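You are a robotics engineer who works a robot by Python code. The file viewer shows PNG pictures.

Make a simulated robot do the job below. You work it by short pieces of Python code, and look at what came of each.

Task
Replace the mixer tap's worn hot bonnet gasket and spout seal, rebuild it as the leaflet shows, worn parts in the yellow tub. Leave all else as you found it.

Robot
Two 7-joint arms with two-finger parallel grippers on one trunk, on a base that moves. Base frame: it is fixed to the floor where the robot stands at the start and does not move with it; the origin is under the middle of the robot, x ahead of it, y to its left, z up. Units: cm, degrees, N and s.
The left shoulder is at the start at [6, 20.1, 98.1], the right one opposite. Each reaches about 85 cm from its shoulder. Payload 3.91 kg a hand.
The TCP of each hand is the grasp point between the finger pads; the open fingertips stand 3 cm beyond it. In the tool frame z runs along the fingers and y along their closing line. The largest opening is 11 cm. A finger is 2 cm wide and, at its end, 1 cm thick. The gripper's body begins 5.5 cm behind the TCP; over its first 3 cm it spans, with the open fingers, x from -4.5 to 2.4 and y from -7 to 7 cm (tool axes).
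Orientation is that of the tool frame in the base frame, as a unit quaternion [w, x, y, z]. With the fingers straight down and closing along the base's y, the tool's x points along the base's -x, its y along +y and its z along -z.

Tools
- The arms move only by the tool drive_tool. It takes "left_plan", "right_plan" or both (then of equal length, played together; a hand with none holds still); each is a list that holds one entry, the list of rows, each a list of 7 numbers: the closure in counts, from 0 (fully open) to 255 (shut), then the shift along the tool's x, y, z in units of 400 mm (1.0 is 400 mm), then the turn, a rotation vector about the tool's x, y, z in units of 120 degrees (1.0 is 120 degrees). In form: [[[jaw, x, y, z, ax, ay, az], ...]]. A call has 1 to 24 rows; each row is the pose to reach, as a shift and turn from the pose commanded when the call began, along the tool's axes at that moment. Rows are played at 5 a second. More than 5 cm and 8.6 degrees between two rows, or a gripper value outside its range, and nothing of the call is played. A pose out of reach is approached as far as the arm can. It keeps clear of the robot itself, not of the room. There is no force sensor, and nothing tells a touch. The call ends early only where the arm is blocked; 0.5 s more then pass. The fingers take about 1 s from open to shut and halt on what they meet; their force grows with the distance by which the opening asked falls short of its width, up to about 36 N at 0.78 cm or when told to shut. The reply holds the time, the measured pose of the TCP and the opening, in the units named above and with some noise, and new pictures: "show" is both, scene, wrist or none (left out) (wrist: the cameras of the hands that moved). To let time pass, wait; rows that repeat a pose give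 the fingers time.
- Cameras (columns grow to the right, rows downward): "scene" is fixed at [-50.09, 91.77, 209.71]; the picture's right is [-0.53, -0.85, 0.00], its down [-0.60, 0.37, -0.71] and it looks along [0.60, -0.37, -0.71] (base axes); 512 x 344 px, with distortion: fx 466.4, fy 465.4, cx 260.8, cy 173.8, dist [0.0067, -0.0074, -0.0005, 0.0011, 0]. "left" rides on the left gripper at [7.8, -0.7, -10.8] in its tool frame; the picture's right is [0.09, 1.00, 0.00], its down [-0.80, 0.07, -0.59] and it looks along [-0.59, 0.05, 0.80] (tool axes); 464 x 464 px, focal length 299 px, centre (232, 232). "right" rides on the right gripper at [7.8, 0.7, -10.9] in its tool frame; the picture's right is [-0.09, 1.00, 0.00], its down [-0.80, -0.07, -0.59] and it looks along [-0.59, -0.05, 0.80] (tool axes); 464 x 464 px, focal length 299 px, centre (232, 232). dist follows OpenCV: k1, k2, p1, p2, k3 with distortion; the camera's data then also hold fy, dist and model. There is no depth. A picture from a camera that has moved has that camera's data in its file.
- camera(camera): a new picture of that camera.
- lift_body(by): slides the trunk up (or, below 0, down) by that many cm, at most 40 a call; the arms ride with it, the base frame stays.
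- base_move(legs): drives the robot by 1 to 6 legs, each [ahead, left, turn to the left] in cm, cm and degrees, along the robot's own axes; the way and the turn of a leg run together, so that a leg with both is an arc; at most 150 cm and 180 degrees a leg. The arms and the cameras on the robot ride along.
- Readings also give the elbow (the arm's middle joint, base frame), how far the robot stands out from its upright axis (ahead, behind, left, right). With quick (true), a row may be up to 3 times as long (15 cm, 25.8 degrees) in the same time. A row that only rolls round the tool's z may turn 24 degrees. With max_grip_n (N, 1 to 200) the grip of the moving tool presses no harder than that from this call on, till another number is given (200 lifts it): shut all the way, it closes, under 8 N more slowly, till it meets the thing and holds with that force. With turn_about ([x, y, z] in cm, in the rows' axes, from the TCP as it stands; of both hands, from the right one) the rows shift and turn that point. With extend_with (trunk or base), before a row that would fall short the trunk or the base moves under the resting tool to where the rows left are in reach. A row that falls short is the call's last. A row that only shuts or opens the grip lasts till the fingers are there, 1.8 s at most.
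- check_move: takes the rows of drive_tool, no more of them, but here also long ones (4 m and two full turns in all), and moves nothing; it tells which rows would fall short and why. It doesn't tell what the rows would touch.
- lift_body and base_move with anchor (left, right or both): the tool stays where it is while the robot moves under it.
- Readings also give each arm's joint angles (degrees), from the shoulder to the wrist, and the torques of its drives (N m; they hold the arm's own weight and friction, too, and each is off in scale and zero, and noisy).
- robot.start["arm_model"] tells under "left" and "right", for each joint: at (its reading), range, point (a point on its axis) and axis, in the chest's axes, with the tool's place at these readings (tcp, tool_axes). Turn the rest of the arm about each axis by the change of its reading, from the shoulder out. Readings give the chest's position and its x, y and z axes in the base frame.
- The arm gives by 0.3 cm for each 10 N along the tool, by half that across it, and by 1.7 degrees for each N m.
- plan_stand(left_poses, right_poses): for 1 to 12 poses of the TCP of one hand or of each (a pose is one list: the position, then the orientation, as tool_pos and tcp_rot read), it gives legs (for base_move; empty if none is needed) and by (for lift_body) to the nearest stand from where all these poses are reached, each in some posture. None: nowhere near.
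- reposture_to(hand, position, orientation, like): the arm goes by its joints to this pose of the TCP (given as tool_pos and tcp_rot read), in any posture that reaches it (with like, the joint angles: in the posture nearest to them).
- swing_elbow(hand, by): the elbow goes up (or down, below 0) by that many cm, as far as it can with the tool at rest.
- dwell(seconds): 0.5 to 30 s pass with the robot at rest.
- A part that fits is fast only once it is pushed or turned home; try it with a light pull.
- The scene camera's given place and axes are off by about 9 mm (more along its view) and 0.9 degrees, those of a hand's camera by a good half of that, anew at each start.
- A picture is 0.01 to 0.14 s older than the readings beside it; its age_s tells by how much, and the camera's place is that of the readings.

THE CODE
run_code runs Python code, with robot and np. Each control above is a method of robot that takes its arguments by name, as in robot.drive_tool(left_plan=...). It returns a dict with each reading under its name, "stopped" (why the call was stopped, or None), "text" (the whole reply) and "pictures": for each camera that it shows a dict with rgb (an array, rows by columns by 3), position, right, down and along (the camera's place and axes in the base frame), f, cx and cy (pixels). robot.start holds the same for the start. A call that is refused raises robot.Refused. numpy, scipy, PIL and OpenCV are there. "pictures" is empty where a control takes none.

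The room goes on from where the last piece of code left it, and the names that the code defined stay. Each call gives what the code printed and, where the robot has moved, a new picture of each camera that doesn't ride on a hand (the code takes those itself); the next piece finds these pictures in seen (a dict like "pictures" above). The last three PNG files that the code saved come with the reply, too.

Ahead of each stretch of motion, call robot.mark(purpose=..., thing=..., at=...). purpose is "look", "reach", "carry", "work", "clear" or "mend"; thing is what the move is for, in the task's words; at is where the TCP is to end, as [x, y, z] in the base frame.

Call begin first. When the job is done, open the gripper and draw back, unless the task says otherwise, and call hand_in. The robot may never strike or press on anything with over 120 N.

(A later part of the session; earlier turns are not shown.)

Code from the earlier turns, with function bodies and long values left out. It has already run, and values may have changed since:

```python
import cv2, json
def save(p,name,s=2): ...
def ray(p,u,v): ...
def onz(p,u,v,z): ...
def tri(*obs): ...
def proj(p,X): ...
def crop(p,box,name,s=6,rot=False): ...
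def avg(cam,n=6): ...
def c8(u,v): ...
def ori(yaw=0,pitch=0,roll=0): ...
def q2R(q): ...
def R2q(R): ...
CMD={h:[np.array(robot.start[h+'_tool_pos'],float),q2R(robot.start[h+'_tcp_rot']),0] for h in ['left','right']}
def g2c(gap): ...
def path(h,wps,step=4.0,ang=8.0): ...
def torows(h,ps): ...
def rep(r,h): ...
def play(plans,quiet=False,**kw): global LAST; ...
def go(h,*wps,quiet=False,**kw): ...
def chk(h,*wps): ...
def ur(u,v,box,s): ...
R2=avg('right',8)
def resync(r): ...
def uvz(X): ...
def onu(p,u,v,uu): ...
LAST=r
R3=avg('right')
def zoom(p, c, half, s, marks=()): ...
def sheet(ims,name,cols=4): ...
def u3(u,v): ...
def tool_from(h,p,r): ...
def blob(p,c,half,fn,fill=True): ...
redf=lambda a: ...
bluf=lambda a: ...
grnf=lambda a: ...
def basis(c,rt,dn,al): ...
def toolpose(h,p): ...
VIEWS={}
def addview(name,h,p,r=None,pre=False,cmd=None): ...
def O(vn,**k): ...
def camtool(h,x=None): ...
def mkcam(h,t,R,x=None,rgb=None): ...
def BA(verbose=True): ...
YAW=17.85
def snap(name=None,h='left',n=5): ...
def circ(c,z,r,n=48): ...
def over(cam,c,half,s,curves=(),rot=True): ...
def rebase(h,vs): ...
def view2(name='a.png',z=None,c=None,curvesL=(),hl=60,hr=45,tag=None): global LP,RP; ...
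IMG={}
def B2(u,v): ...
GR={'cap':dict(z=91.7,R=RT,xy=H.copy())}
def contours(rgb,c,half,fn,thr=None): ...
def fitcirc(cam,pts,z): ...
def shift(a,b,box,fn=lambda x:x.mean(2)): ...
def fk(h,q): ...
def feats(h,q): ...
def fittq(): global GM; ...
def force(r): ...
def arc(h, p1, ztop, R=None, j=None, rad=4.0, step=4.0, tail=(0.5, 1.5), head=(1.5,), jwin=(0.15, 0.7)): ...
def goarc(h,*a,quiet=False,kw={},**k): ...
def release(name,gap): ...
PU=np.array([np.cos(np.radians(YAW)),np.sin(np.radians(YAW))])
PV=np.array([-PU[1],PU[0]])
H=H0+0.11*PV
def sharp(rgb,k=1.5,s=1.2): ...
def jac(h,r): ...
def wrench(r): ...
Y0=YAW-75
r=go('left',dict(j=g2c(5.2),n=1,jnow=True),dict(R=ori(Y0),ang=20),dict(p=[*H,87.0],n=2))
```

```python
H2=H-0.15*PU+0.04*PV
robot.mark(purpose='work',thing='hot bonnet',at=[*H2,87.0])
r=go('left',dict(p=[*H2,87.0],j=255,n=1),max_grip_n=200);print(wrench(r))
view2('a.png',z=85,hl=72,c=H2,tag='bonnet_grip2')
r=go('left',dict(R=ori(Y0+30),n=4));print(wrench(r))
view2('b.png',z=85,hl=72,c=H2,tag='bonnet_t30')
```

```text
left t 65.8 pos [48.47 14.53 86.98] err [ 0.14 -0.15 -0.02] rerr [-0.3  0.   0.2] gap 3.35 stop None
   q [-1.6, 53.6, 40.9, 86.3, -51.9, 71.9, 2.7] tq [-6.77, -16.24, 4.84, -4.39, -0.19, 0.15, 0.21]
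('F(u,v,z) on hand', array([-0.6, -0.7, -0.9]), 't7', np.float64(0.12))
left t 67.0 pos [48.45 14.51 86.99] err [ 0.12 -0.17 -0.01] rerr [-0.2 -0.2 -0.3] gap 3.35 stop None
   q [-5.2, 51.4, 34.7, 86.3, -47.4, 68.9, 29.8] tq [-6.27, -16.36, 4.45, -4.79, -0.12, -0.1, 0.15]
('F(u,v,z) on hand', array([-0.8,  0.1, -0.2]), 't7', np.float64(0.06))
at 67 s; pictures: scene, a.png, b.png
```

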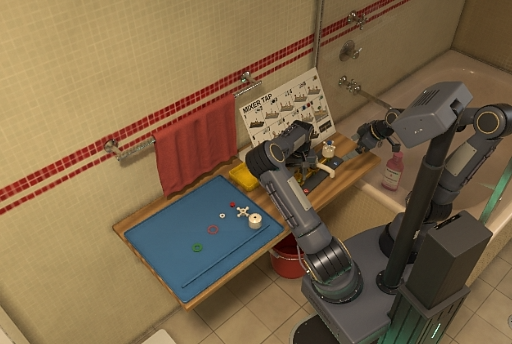

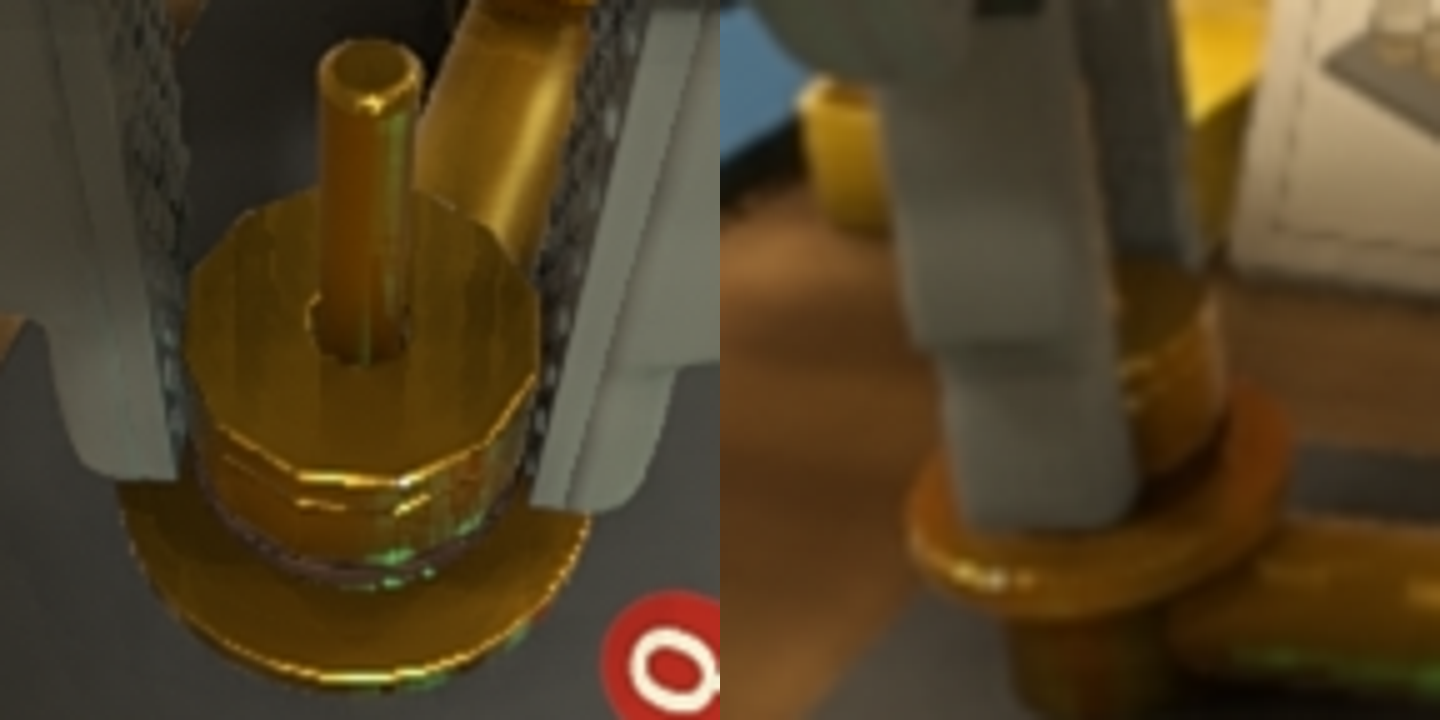

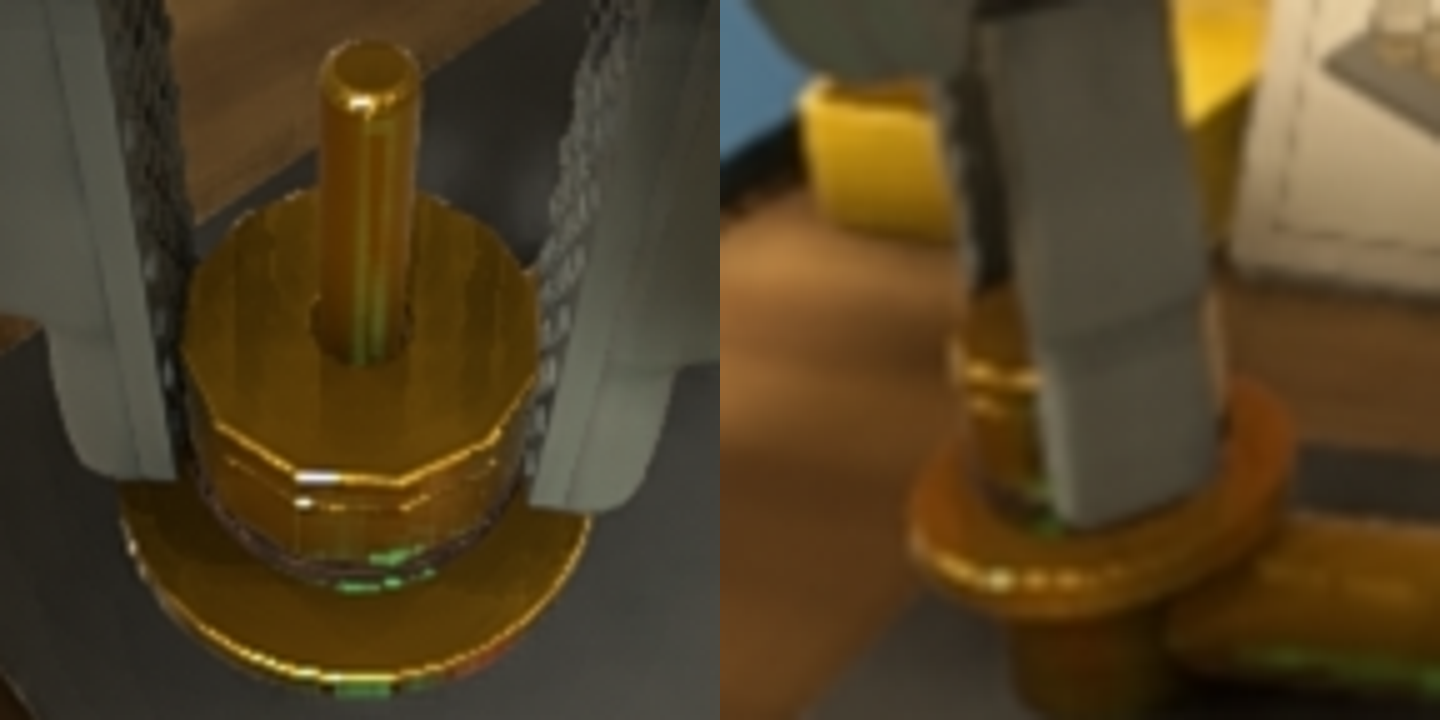

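```python
r=go('left',dict(p=[*H2,87.2],R=ori(Y0+75),n=6));print(wrench(r))
view2('a.png',z=85,hl=72,c=H2,tag='bonnet_t75')
```

```text
left t 68.5 pos [48.45 14.48 87.01] err [ 0.12 -0.2  -0.19] rerr [-0.1 -0.2 -0.1] gap 3.35 stop None
   q [-10.3, 49.2, 26.3, 86.4, -41.3, 65.5, 71.4] tq [-5.43, -17.46, 3.05, -6.47, -0.36, 0.45, 0.11]
('F(u,v,z) on hand', array([-1.6, -2.6, -3.4]), 't7', np.float64(0.02))
at 68 s; pictures: scene, a.png
```

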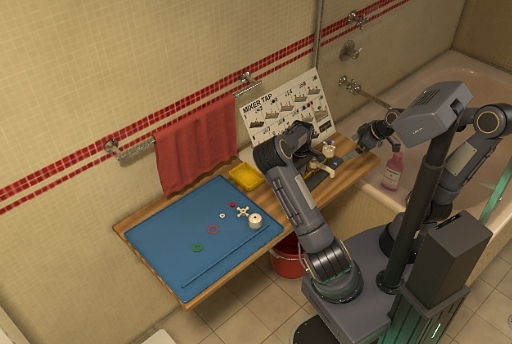

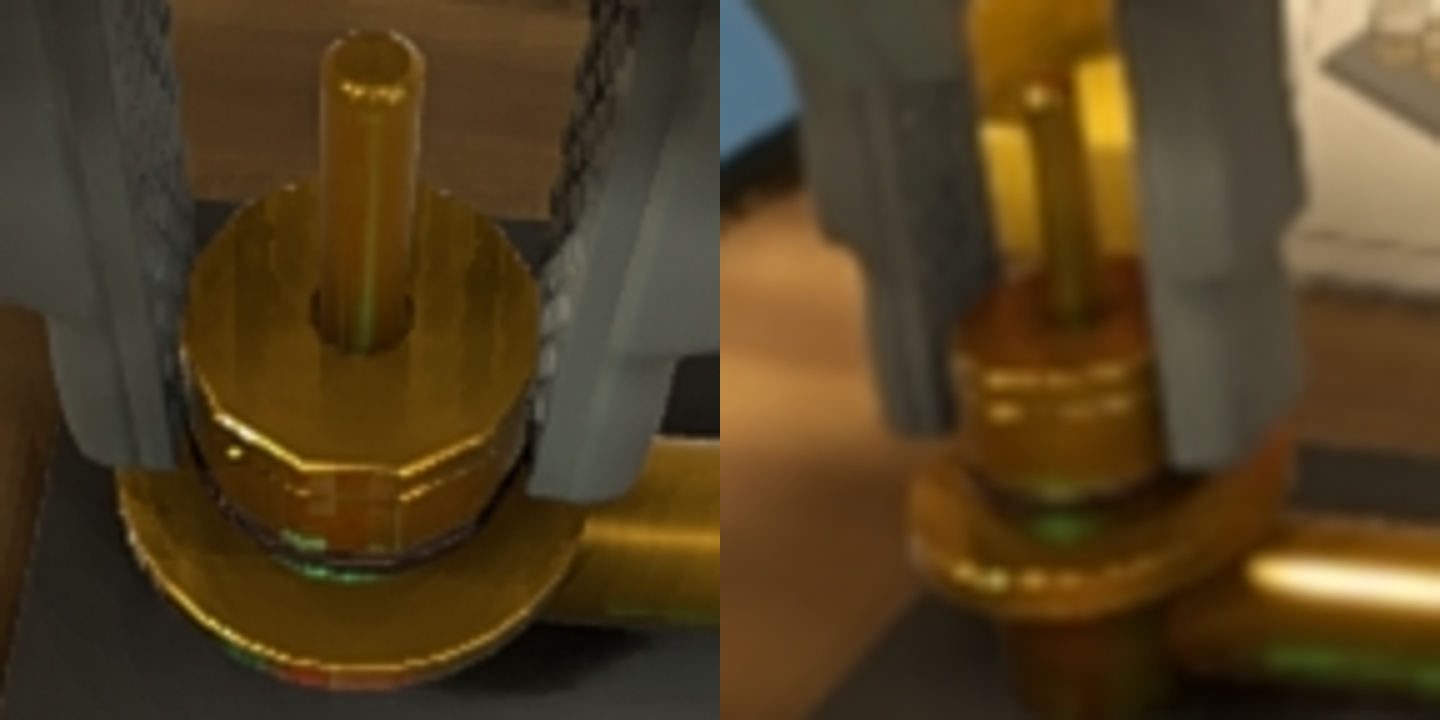

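```python
r=go('left',dict(p=[*H2,87.3],R=ori(Y0+165),n=11));print(wrench(r),uvz(r['left_elbow']))
view2('a.png',z=85,hl=72,c=H2,tag='bonnet_t165')
```

```text
left t 71.0 pos [48.5  14.45 87.11] err [ 0.17 -0.23 -0.19] rerr [-0.1 -0.2 -0. ] gap 3.35 stop None
   q [-21.6, 46.6, 8.7, 86.2, -27.9, 60.4, 152.6] tq [-5.89, -18.59, 1.8, -6.99, -0.29, 0.3, 0.04]
('F(u,v,z) on hand', array([-1.2, -2.3, -5.7]), 't7', np.float64(-0.05)) [ 34.79  27.58 122.99]
at 71 s; pictures: scene, a.png
```

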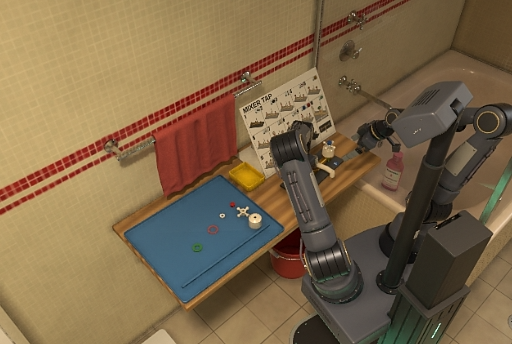

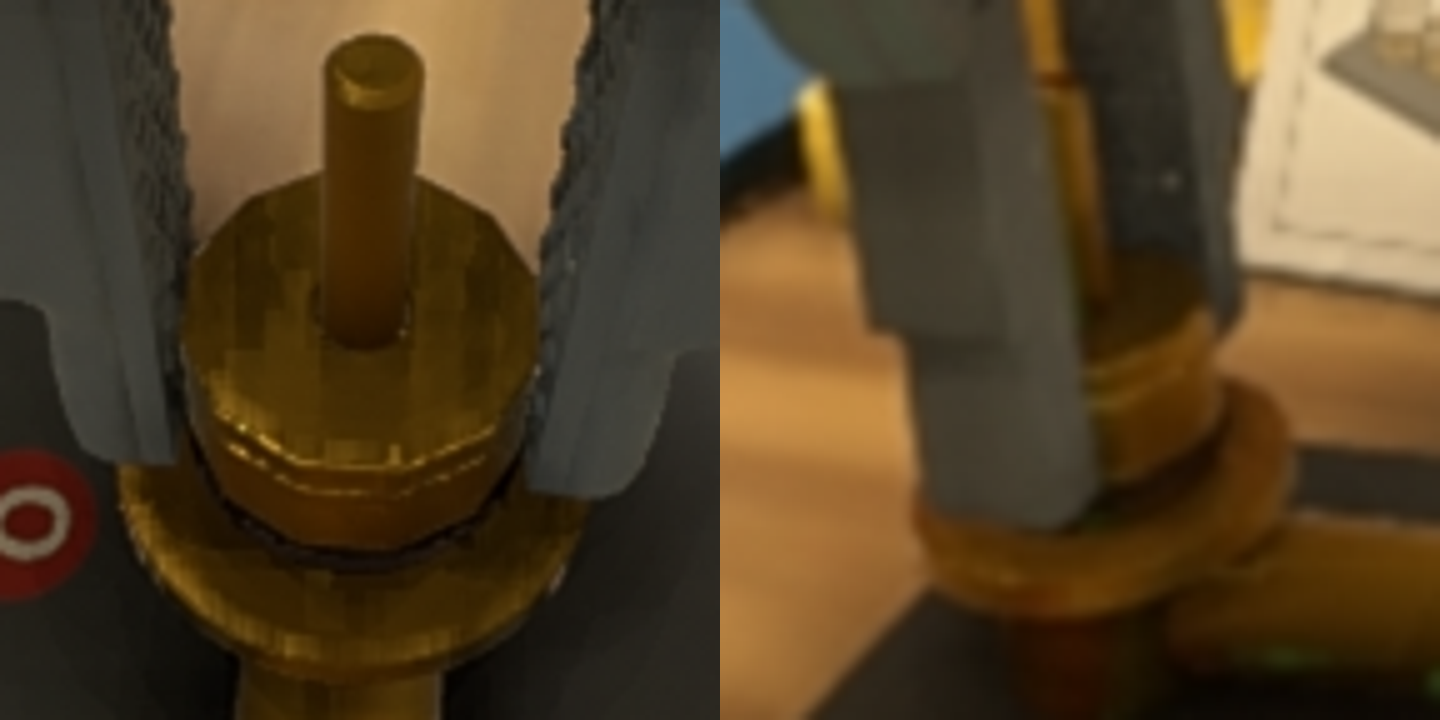

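```python
Y1=Y0+165
def rollto(h,y_from,y_to,ang=20,p=None):
    n=int(np.ceil(abs(y_to-y_from)/ang-1e-6)); p0=CMD[h][0]
    return [dict(R=ori(y_from+(y_to-y_from)*i/n),n=1,**({} if p is None else dict(p=p0+(np.array(p)-p0)*i/n))) for i in range(1,n+1)]
def play_turn(h,wps,**kw):
    # like go(), but with unwrapped rotation vectors so that a call may turn more than 180 degrees
    global LAST
    ps=path(h,wps)
    for i in range(0,len(ps),24):
        seg=ps[i:i+24]; rows=torows(h,seg); prev=np.zeros(3)
        for row in rows:
            rv=np.array(row[4:])*120; a=np.linalg.norm(rv)
            if a>1e-6:
                alt=rv*(a-360)/a
                if np.linalg.norm(alt-prev)<np.linalg.norm(rv-prev): rv=alt
            row[4:]=[float(x) for x in rv/120]; prev=rv
        r=robot.drive_tool(**{h+'_plan':[rows]},**kw); LAST=r
        CMD[h]=[seg[-1][0].copy(),seg[-1][1],seg[-1][2]]
        if r['stopped']: print('STOPPED',r['text']); break
    rep(r,h); return r
chk('left',dict(R=ori(Y1-80)),dict(R=ori(Y1-160)))
robot.mark(purpose='work',thing='hot bonnet',at=[*H2,87.1])
r=play_turn('left',[dict(p=[*H2,87.1],j=g2c(5.2),n=1,jnow=True),dict(n=2)]+rollto('left',Y1,Y1-240));print(wrench(r),uvz(r['left_elbow']))
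view2('a.png',z=85,hl=72,c=H2,curvesL=[circ(H2,85.65,1.7),circ(H2,83.2,2.55),circ(H2,89,0.35)],tag='bonnet_open3')
```

```text
every row is in reach
left t 74.4 pos [48.31 14.62 87.07] err [-0.02 -0.06 -0.03] rerr [-0.2  0.1  0.1] gap 5.25 stop None
   q [4.4, 58.9, 52.8, 86.1, -60.9, 78.8, -68.2] tq [-6.85, -15.95, 5.89, -3.99, -0.04, 0.06, 0.12]
('F(u,v,z) on hand', array([-0.3, -0.2, -0.9]), 't7', np.float64(0.03)) [ 42.51  34.72 113.86]
at 74 s; pictures: scene, a.png
```

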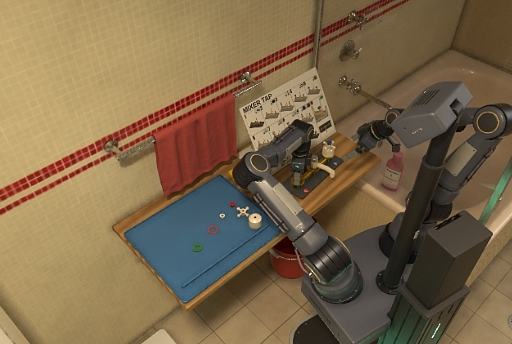

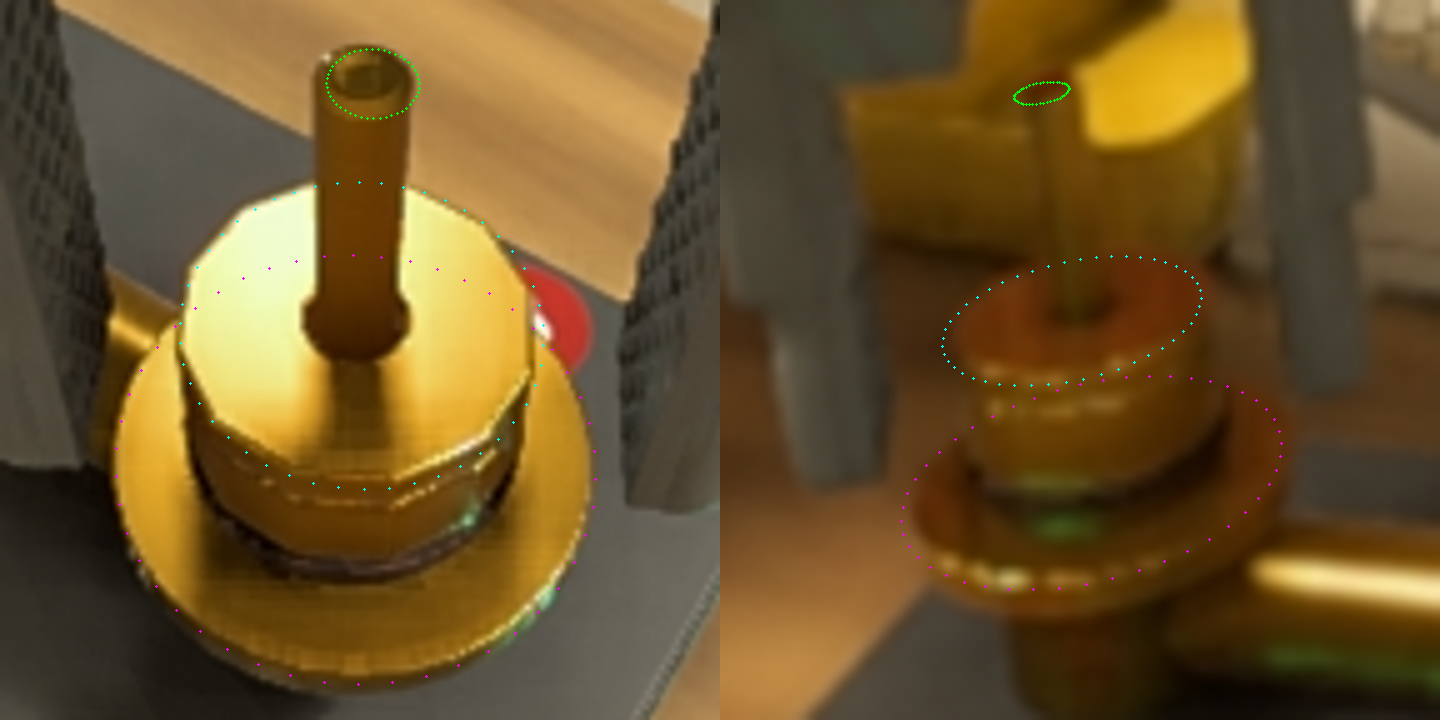

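```python
Y2=Y1-240
r=go('left',dict(j=255,n=1),dict(p=[*H2,87.38],R=ori(Y2+90),n=11));w=wrench(r);print(w)
view2('a.png',z=85,hl=72,c=H2,tag='bonnet_t255')
r=go('left',dict(p=[*H2,87.45],R=ori(Y2+150),n=7));w=wrench(r);print(w)
view2('b.png',z=85,hl=72,c=H2,tag='bonnet_t315')
```

```text
left t 77.9 pos [48.32 14.53 87.09] err [-0.01 -0.15 -0.29] rerr [-0.1 -0.3 -0. ] gap 3.35 stop None
   q [-3.3, 52.3, 38.1, 86.5, -50.0, 70.5, 16.6] tq [-7.24, -18.89, 5.78, -6.46, -0.01, 0.2, 0.15]
('F(u,v,z) on hand', array([-0.3, -1. , -7.5]), 't7', np.float64(0.06))
left t 79.7 pos [48.38 14.53 87.21] err [ 0.05 -0.15 -0.24] rerr [ 0.   0.  -0.1] gap 3.35 stop None
   q [-9.7, 49.3, 27.6, 86.1, -41.9, 66.6, 71.6] tq [-6.21, -19.3, 4.4, -7.47, -0.35, 0.25, 0.15]
('F(u,v,z) on hand', array([-1.7, -1.7, -7.8]), 't7', np.float64(0.06))
at 80 s; pictures: scene, a.png, b.png
```

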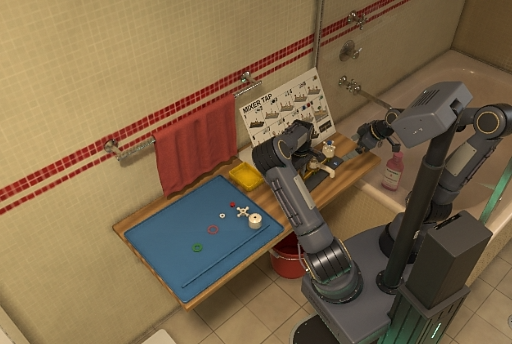

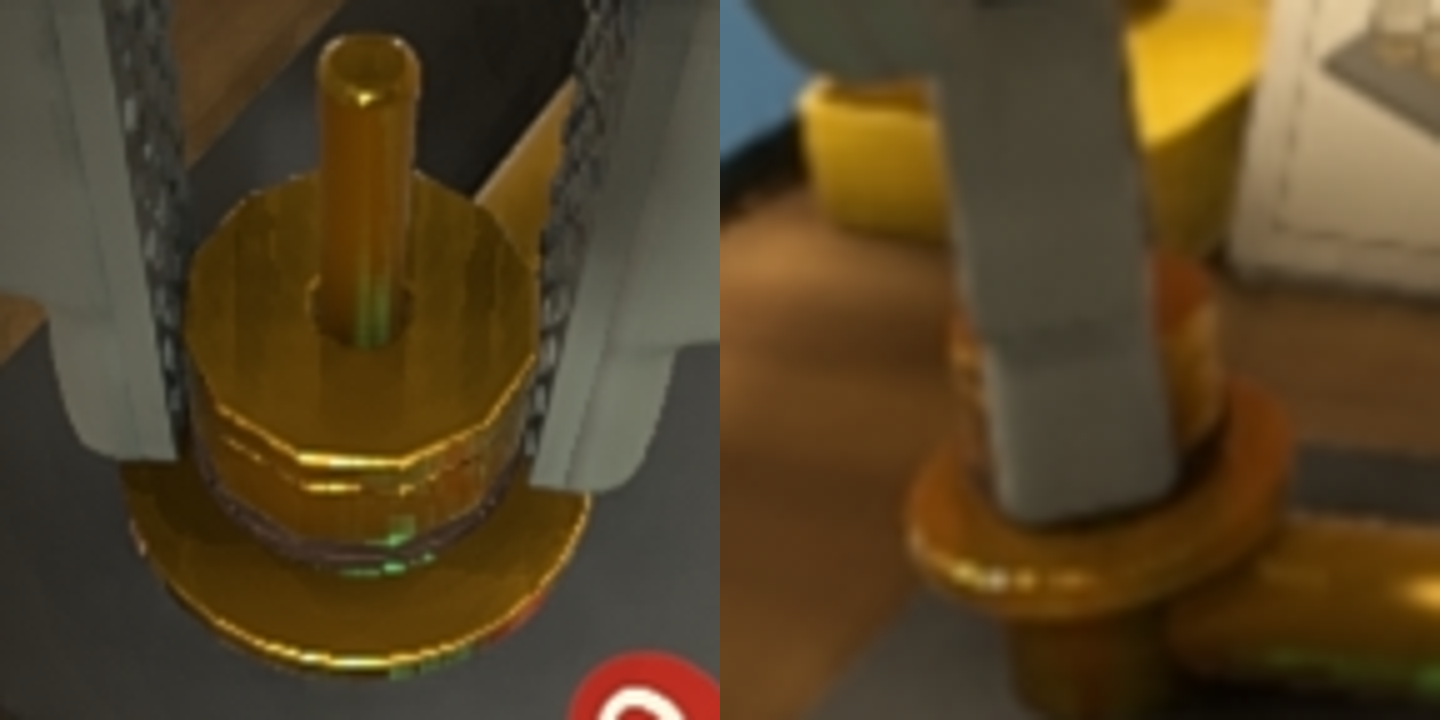

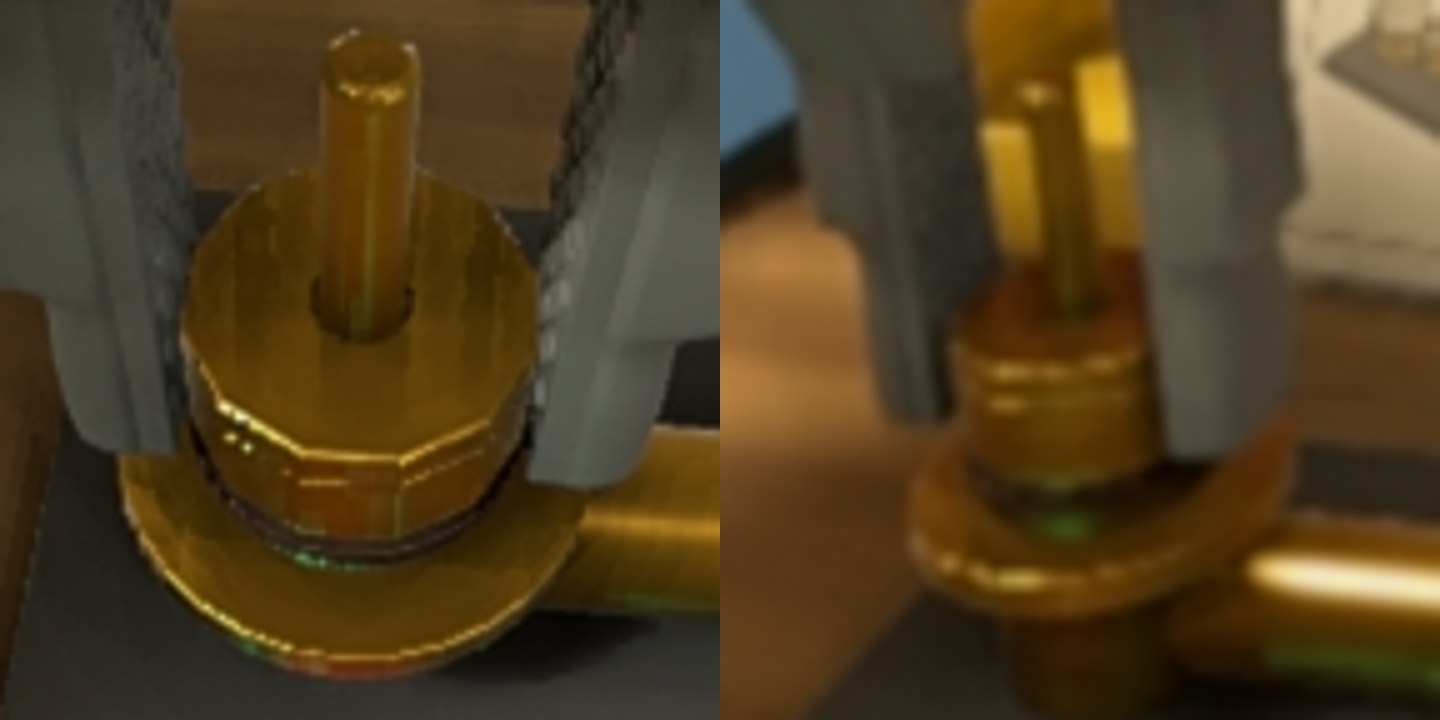

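```python
r=go('left',dict(p=[*H2,87.47],R=ori(Y2+240),n=11));w=wrench(r);print(w)
view2('a.png',z=85,hl=72,c=H2,tag='bonnet_t405')
```

```text
left t 82.2 pos [48.54 14.44 87.27] err [ 0.21 -0.24 -0.2 ] rerr [-0.   0.2  0.1] gap 3.35 stop None
   q [-21.5, 46.5, 8.8, 86.0, -27.7, 60.8, 152.6] tq [-6.25, -18.77, 2.27, -7.5, -0.15, 0.69, 0.14]
('F(u,v,z) on hand', array([ 0.1, -3.2, -8.3]), 't7', np.float64(0.05))
at 82 s; pictures: scene, a.png
```

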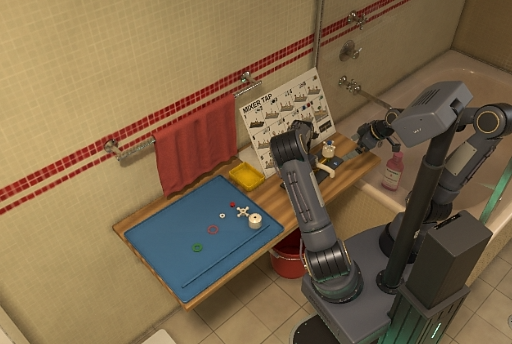

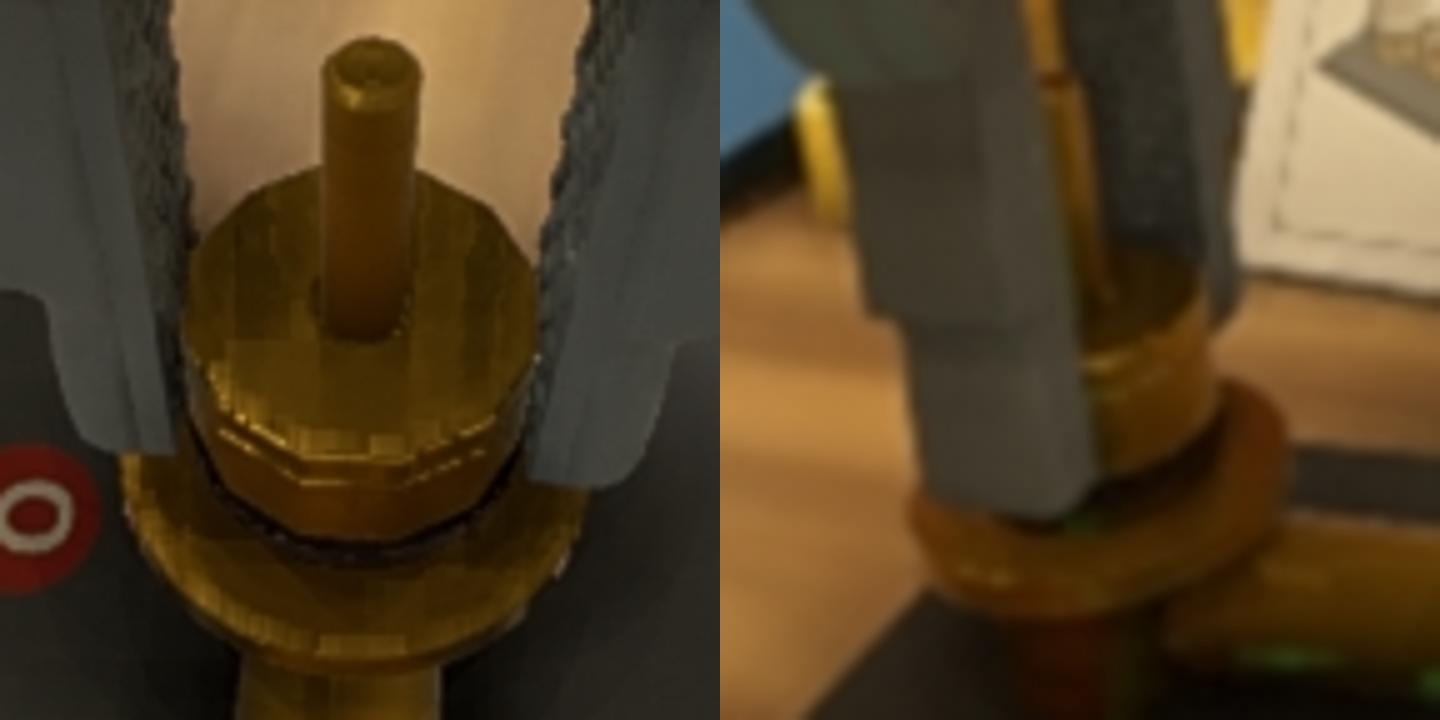

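```python
Y3=Y1-300
r=play_turn('left',[dict(p=[*H2,87.2],j=g2c(5.2),n=1,jnow=True),dict(n=1)]+rollto('left',Y1,Y3,ang=21.5));print(wrench(r),uvz(r['left_elbow']))
r=go('left',dict(j=255,n=1),dict(p=[*H2,87.5],R=ori(Y3+150),n=18));w=wrench(r);print(w)
view2('a.png',z=85,hl=72,c=H2,tag='bonnet_t555')
```

```text
left t 85.8 pos [48.57 14.77 87.24] err [0.24 0.09 0.04] rerr [ 0.   0.2 -0.1] gap 5.25 stop None
   q [7.7, 63.4, 60.3, 86.1, -66.9, 83.9, -125.8] tq [-6.59, -15.49, 6.1, -2.97, -0.06, -0.08, 0.12]
('F(u,v,z) on hand', array([-0.4,  0.4,  0.7]), 't7', np.float64(0.03)) [ 43.73  35.13 111.27]
left t 90.4 pos [48.5  14.56 87.33] err [ 0.17 -0.12 -0.17] rerr [-0.  -0.4  0.2] gap 3.34 stop None
   q [-2.9, 52.5, 39.0, 86.4, -50.6, 71.1, 17.1] tq [-6.17, -18.14, 5.15, -4.92, 0.15, 0.95, 0.1]
('F(u,v,z) on hand', array([ 1.3, -4. , -6. ]), 't7', np.float64(0.01))
at 90 s; pictures: scene, a.png
```

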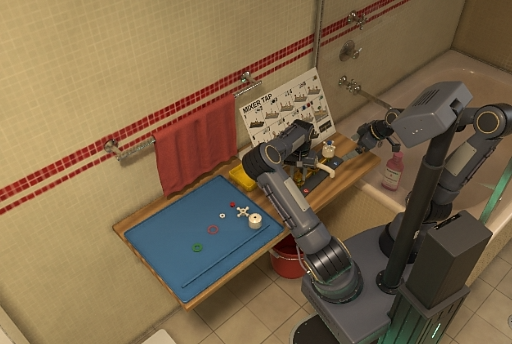

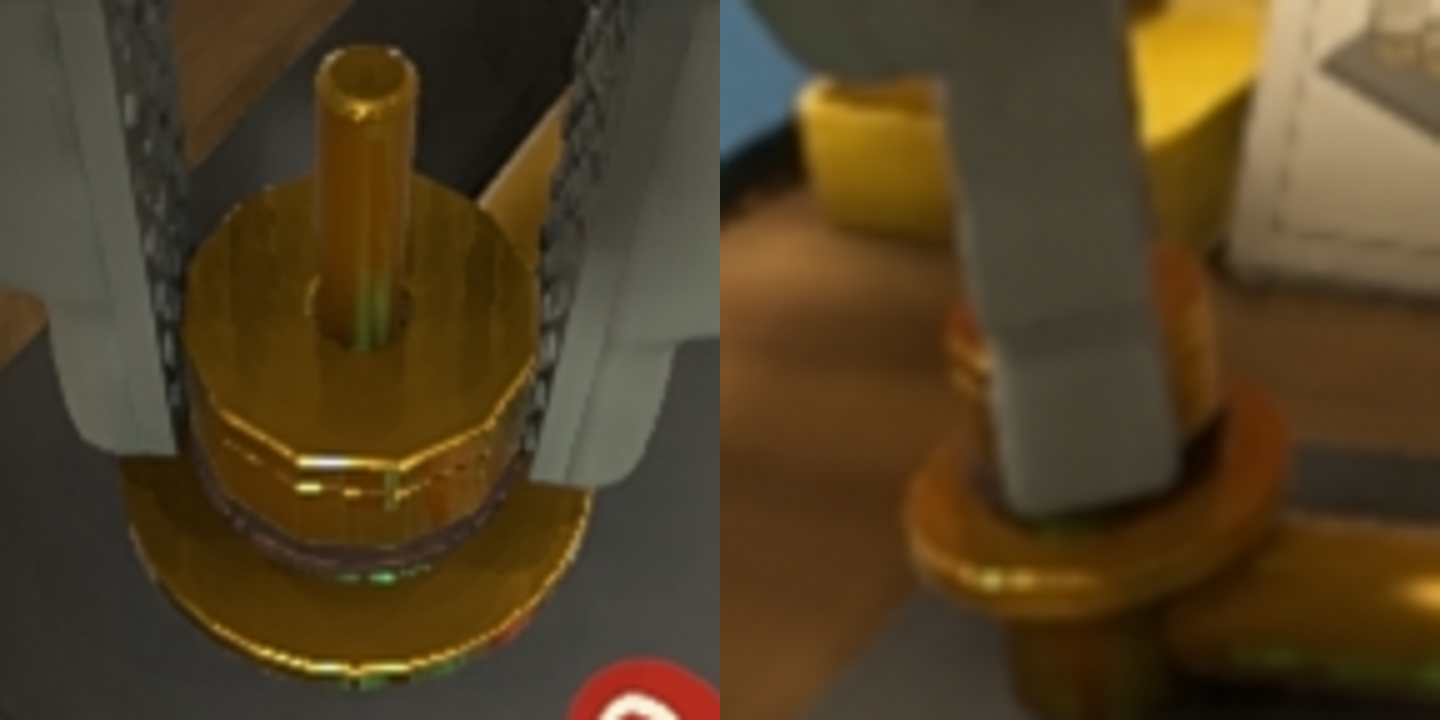

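```python
r=go('left',dict(p=[*H2,87.55],R=ori(Y3+210),n=7));w=wrench(r);print(w)
view2('a.png',z=85,hl=72,c=H2,tag='bonnet_t615')
if w[1][2]<-3:
    r=go('left',dict(p=[*H2,87.58],R=ori(Y3+300),n=11));w=wrench(r);print(w)
    view2('b.png',z=85,hl=72,c=H2,tag='bonnet_t705')
```

```text
left t 92.1 pos [48.52 14.58 87.36] err [ 0.19 -0.1  -0.19] rerr [ 0.  -0.1 -0.1] gap 3.34 stop None
   q [-9.8, 49.3, 27.4, 86.0, -41.8, 66.5, 71.5] tq [-6.74, -18.88, 4.74, -6.98, 0.08, 0.16, 0.13]
('F(u,v,z) on hand', array([-0.1, -0.9, -7.1]), 't7', np.float64(0.04))
left t 94.6 pos [48.43 14.6  87.44] err [ 0.1  -0.08 -0.14] rerr [-0.1  0.1 -0.1] gap 3.34 stop None
   q [-21.8, 46.3, 8.5, 85.9, -27.4, 61.0, 152.1] tq [-7.39, -18.84, 3.22, -7.9, 0.05, -0.13, 0.16]
('F(u,v,z) on hand', array([-0.4,  0.4, -7.6]), 't7', np.float64(0.07))
at 95 s; pictures: scene, a.png, b.png
```

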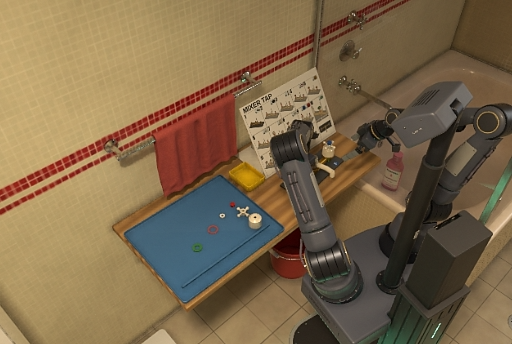

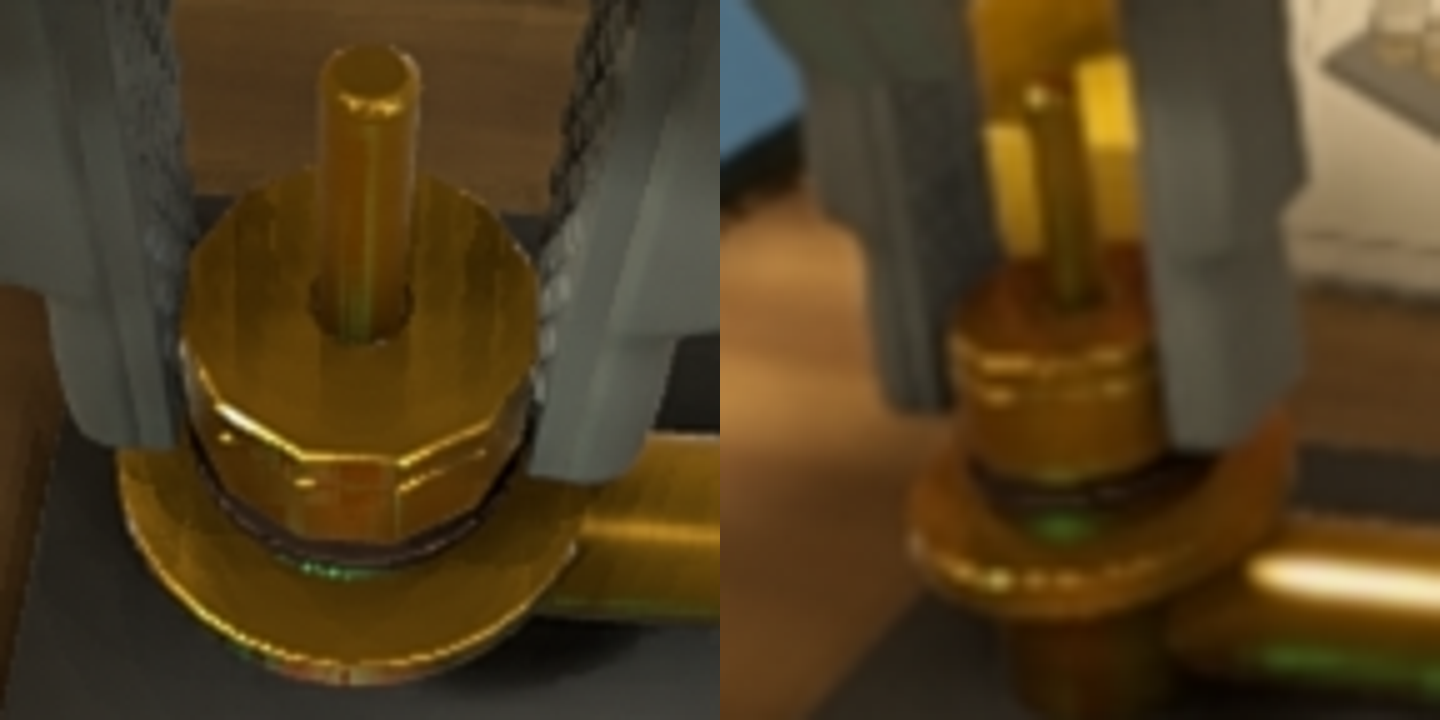

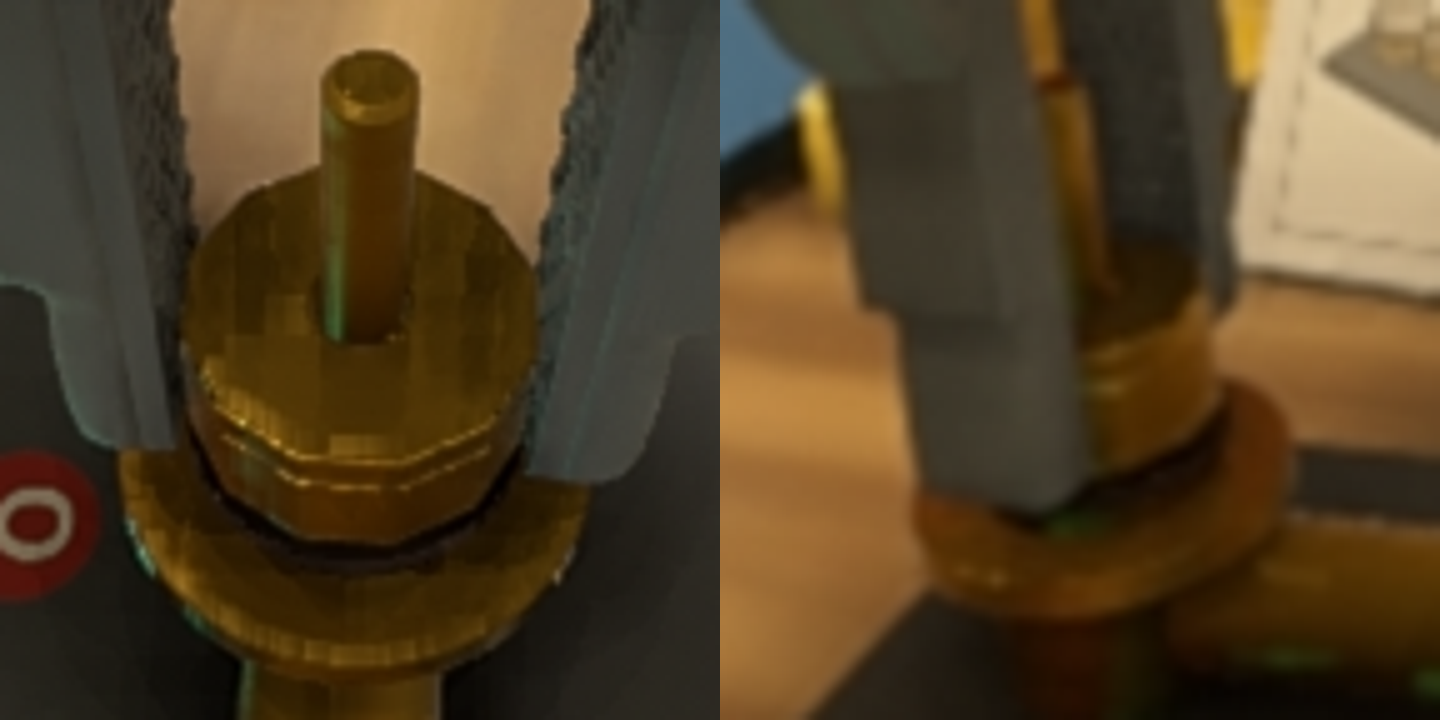

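```python
cr=VIEWS['R3']['cam'];pxcm=proj(cr,[*H2,86.5])-proj(cr,[*H2,85.5]);print(pxcm)
c=proj(cr,[*(H2-1.5*np.array([0.77,0.64])),85.4]);print(c)
box=(int(c[0])-6,int(c[1])-7,int(c[0])+10,int(c[1])+8)
for a,b in [('bonnet_t75','bonnet_t315'),('bonnet_t315','bonnet_t615')]: print(a,b,shift(IMG[a][1]['rgb'],IMG[b][1]['rgb'],box))
box=(int(c[0])-20,int(c[1])-8,int(c[0])-6,int(c[1])+10)
for a,b in [('bonnet_t165','bonnet_t405'),('bonnet_t405','bonnet_t705')]: print(a,b,shift(IMG[a][1]['rgb'],IMG[b][1]['rgb'],box))
for t in ['bonnet_grip2','bonnet_t75','bonnet_t165','bonnet_t255','bonnet_t315','bonnet_t405','bonnet_t555','bonnet_t615','bonnet_t705']:
    print(t,round((toolpose('left',IMG[t][0])[0][2]+IMG[t][3]['left_tool_pos'][2])/2,2))
```

```text
[1.15578913 8.21213669]
[327.67752711 143.85891156]
bonnet_t75 bonnet_t315 (array([-0.25,  1.01]), 0.953)
bonnet_t315 bonnet_t615 (array([0.73, 0.91]), 0.95)
bonnet_t165 bonnet_t405 (array([0.52, 0.67]), 0.964)
bonnet_t405 bonnet_t705 (array([-0.25,  0.75]), 0.967)
bonnet_grip2 87.01
bonnet_t75 87.04
bonnet_t165 87.14
bonnet_t255 87.18
bonnet_t315 87.21
bonnet_t405 87.34
bonnet_t555 87.34
bonnet_t615 87.4
bonnet_t705 87.46
at 95 s; pictures: none, as the robot has not moved
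```

```python
r=play_turn('left',[dict(p=[*H2,87.33],j=g2c(5.2),n=1,jnow=True),dict(n=1)]+rollto('left',Y1,Y3,ang=21.5));print(wrench(r))
r=go('left',dict(j=255,n=1),dict(p=[*H2,87.6],R=ori(Y3+90),n=11));w=wrench(r);print(w);tot=795;yw=Y3+90
view2('a.png',z=85,hl=72,c=H2,tag='bonnet_t795')
for d,z in [(120,87.66),(90,87.7)]:
    if w[1][2]<-3:
        yw+=d;tot+=d
        r=go('left',dict(p=[*H2,z],R=ori(yw),ang=8.4));w=wrench(r);print(tot,w)
        view2('b.png',z=85,hl=72,c=H2,tag='bonnet_t%d'%tot)
```

```text
left t 98.3 pos [48.43 14.62 87.42] err [ 0.1  -0.06  0.09] rerr [-0.2  0.1 -0.3] gap 5.26 stop None
   q [7.6, 63.3, 60.8, 86.0, -67.0, 84.3, -125.8] tq [-6.69, -16.53, 6.34, -3.08, -0.08, -0.07, 0.1]
('F(u,v,z) on hand', array([-0.5,  0.2, -0.8]), 't7', np.float64(0.01))
left t 101.7 pos [48.5  14.5  87.56] err [ 0.17 -0.18 -0.04] rerr [-0.3 -0.2 -0.2] gap 3.36 stop None
   q [2.2, 56.5, 48.7, 86.1, -57.5, 76.3, -39.7] tq [-5.85, -18.92, 5.36, -5.33, -0.38, 0.63, 0.15]
('F(u,v,z) on hand', array([-1.6, -3.2, -5.3]), 't7', np.float64(0.06))
left t 105.2 pos [48.53 14.53 87.61] err [ 0.2  -0.15 -0.05] rerr [ 0.1 -0.2 -0.2] gap 3.36 stop None
   q [-9.4, 49.3, 28.1, 86.1, -42.3, 66.8, 71.7] tq [-6.25, -17.81, 3.96, -5.53, 0.33, 0.95, 0.16]
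915 ('F(u,v,z) on hand', array([ 2.1, -3.7, -5.5]), 't7', np.float64(0.07))
left t 107.8 pos [48.39 14.56 87.6 ] err [ 0.06 -0.12 -0.1 ] rerr [-0. -0. -0.] gap 3.36 stop None
   q [-21.5, 46.3, 9.0, 85.9, -27.7, 61.2, 152.3] tq [-6.98, -17.57, 3.1, -7.15, 0.04, -0.25, 0.14]
1005 ('F(u,v,z) on hand', array([-0.6,  0.9, -4.5]), 't7', np.float64(0.05))
at 108 s; pictures: scene, a.png, b.png
```

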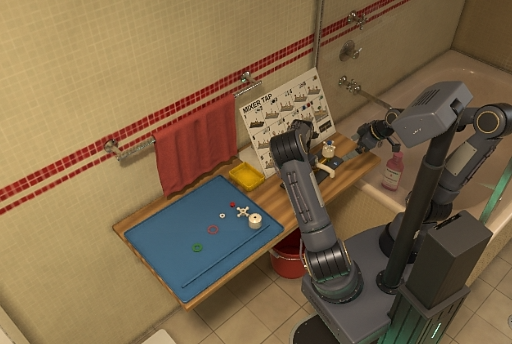

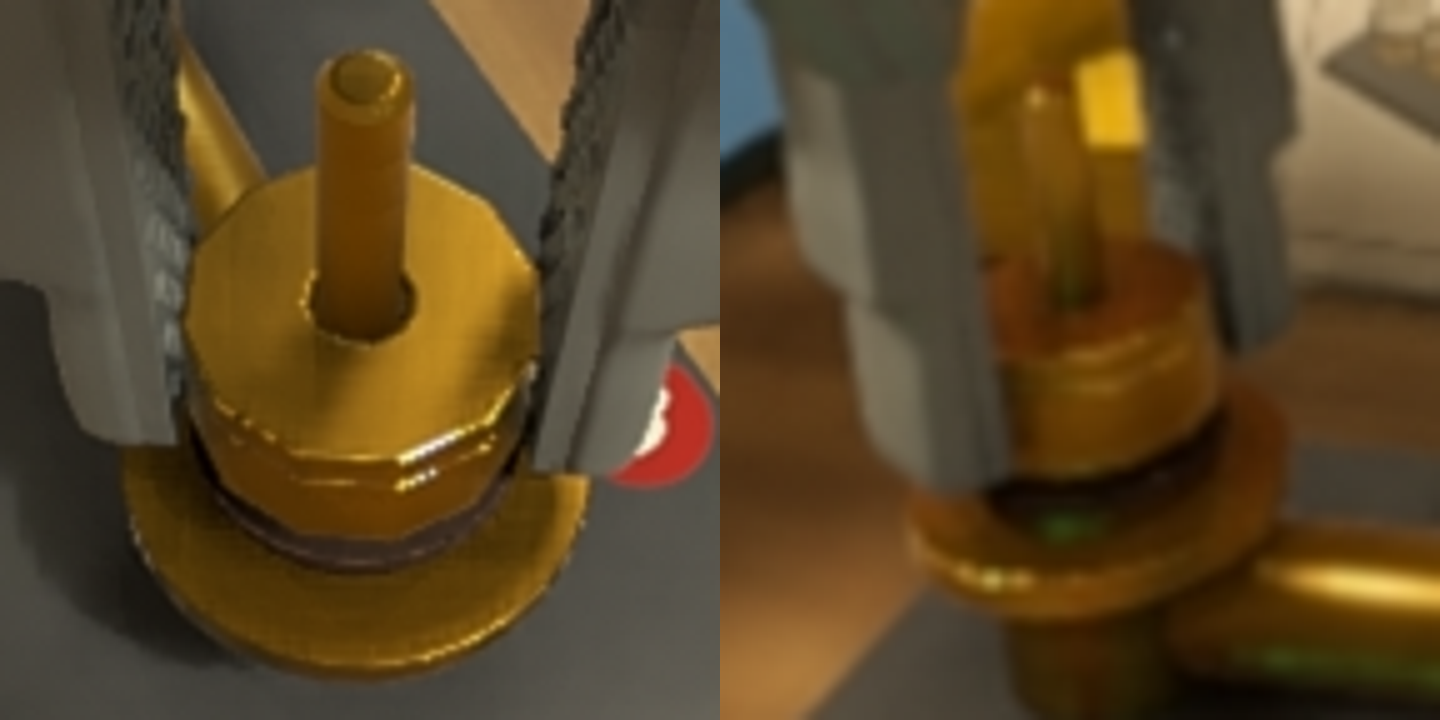

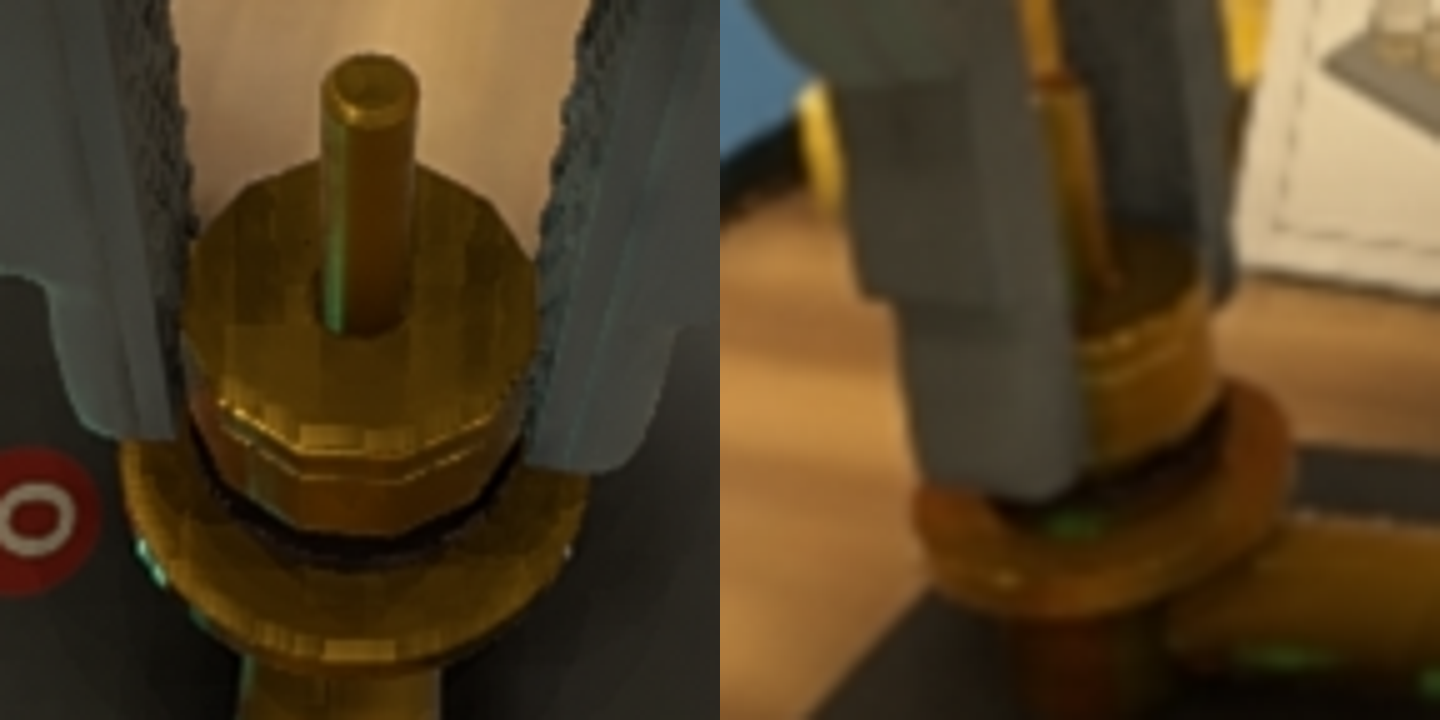

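```python
print(shift(IMG['bonnet_t705'][1]['rgb'],IMG['bonnet_t1005'][1]['rgb'],box))
box2=(int(c[0])-6,int(c[1])-6,int(c[0])+10,int(c[1])+9)
print(shift(IMG['bonnet_t615'][1]['rgb'],IMG['bonnet_t915'][1]['rgb'],box2))
qc=(464-(232-72+0),0)
for a,b in [('bonnet_t165','bonnet_t405'),('bonnet_t405','bonnet_t705'),('bonnet_t705','bonnet_t1005')]:
    print(a,b,'bonnet in hand',shift(IMG[a][0]['rgb'],IMG[b][0]['rgb'],(200,172,250,200)),'Q',shift(IMG[a][0]['rgb'],IMG[b][0]['rgb'],(280,150,310,185)))
for t in ['bonnet_t795','bonnet_t915','bonnet_t1005']:
    print(t,round((toolpose('left',IMG[t][0])[0][2]+IMG[t][3]['left_tool_pos'][2])/2,2))
```

```text
(array([-0.17,  1.25]), 0.977)
(array([-0.45,  1.03]), 0.953)
bonnet_t165 bonnet_t405 bonnet in hand (array([ 0.39, -0.13]), 0.85) Q (array([-0.87, -0.77]), 0.993)
bonnet_t405 bonnet_t705 bonnet in hand (array([-0.01, -1.63]), 0.802) Q (array([-0.01, -2.44]), 0.99)
bonnet_t705 bonnet_t1005 bonnet in hand (array([ 0.05, -0.43]), 0.803) Q (array([-0.32, -1.12]), 0.993)
bonnet_t795 87.49
bonnet_t915 87.54
bonnet_t1005 87.61
at 108 s; pictures: none, as the robot has not moved
```

```python
r=play_turn('left',[dict(p=[*H2,87.47],j=g2c(5.2),n=1,jnow=True),dict(n=1)]+rollto('left',Y1,Y3,ang=21.5));print(wrench(r))
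r=go('left',dict(j=255,n=1),dict(p=[*H2,87.8],R=ori(Y3+90),n=11));w=wrench(r);tot=1095;yw=Y3+90;print(tot,w)
view2('a.png',z=85,hl=72,c=H2,tag='bonnet_t1095')
for d,z in [(120,87.86),(90,87.9)]:
    if w[1][2]<-3:
        yw+=d;tot+=d
        r=go('left',dict(p=[*H2,z],R=ori(yw),ang=8.4));w=wrench(r);print(tot,w)
        view2('b.png',z=85,hl=72,c=H2,tag='bonnet_t%d'%tot)
```

```text
left t 111.3 pos [48.38 14.72 87.58] err [0.05 0.04 0.11] rerr [-0.4 -0.1 -0.1] gap 5.21 stop None
   q [7.9, 63.1, 61.1, 86.1, -66.9, 84.3, -125.7] tq [-6.58, -15.8, 6.22, -2.98, -0.03, -0.05, 0.1]
('F(u,v,z) on hand', array([-0.3,  0.2,  0.1]), 't7', np.float64(0.01))
left t 114.8 pos [48.4  14.49 87.76] err [ 0.07 -0.19 -0.04] rerr [-0.3  0.2 -0. ] gap 3.35 stop None
   q [2.6, 56.8, 49.8, 85.7, -57.7, 77.4, -39.7] tq [-5.46, -16.26, 4.94, -5.0, -0.52, 0.47, 0.06]
1095 ('F(u,v,z) on hand', array([-2.2, -2.3, -1.2]), 't7', np.float64(-0.03))
at 115 s; pictures: scene, a.png
```

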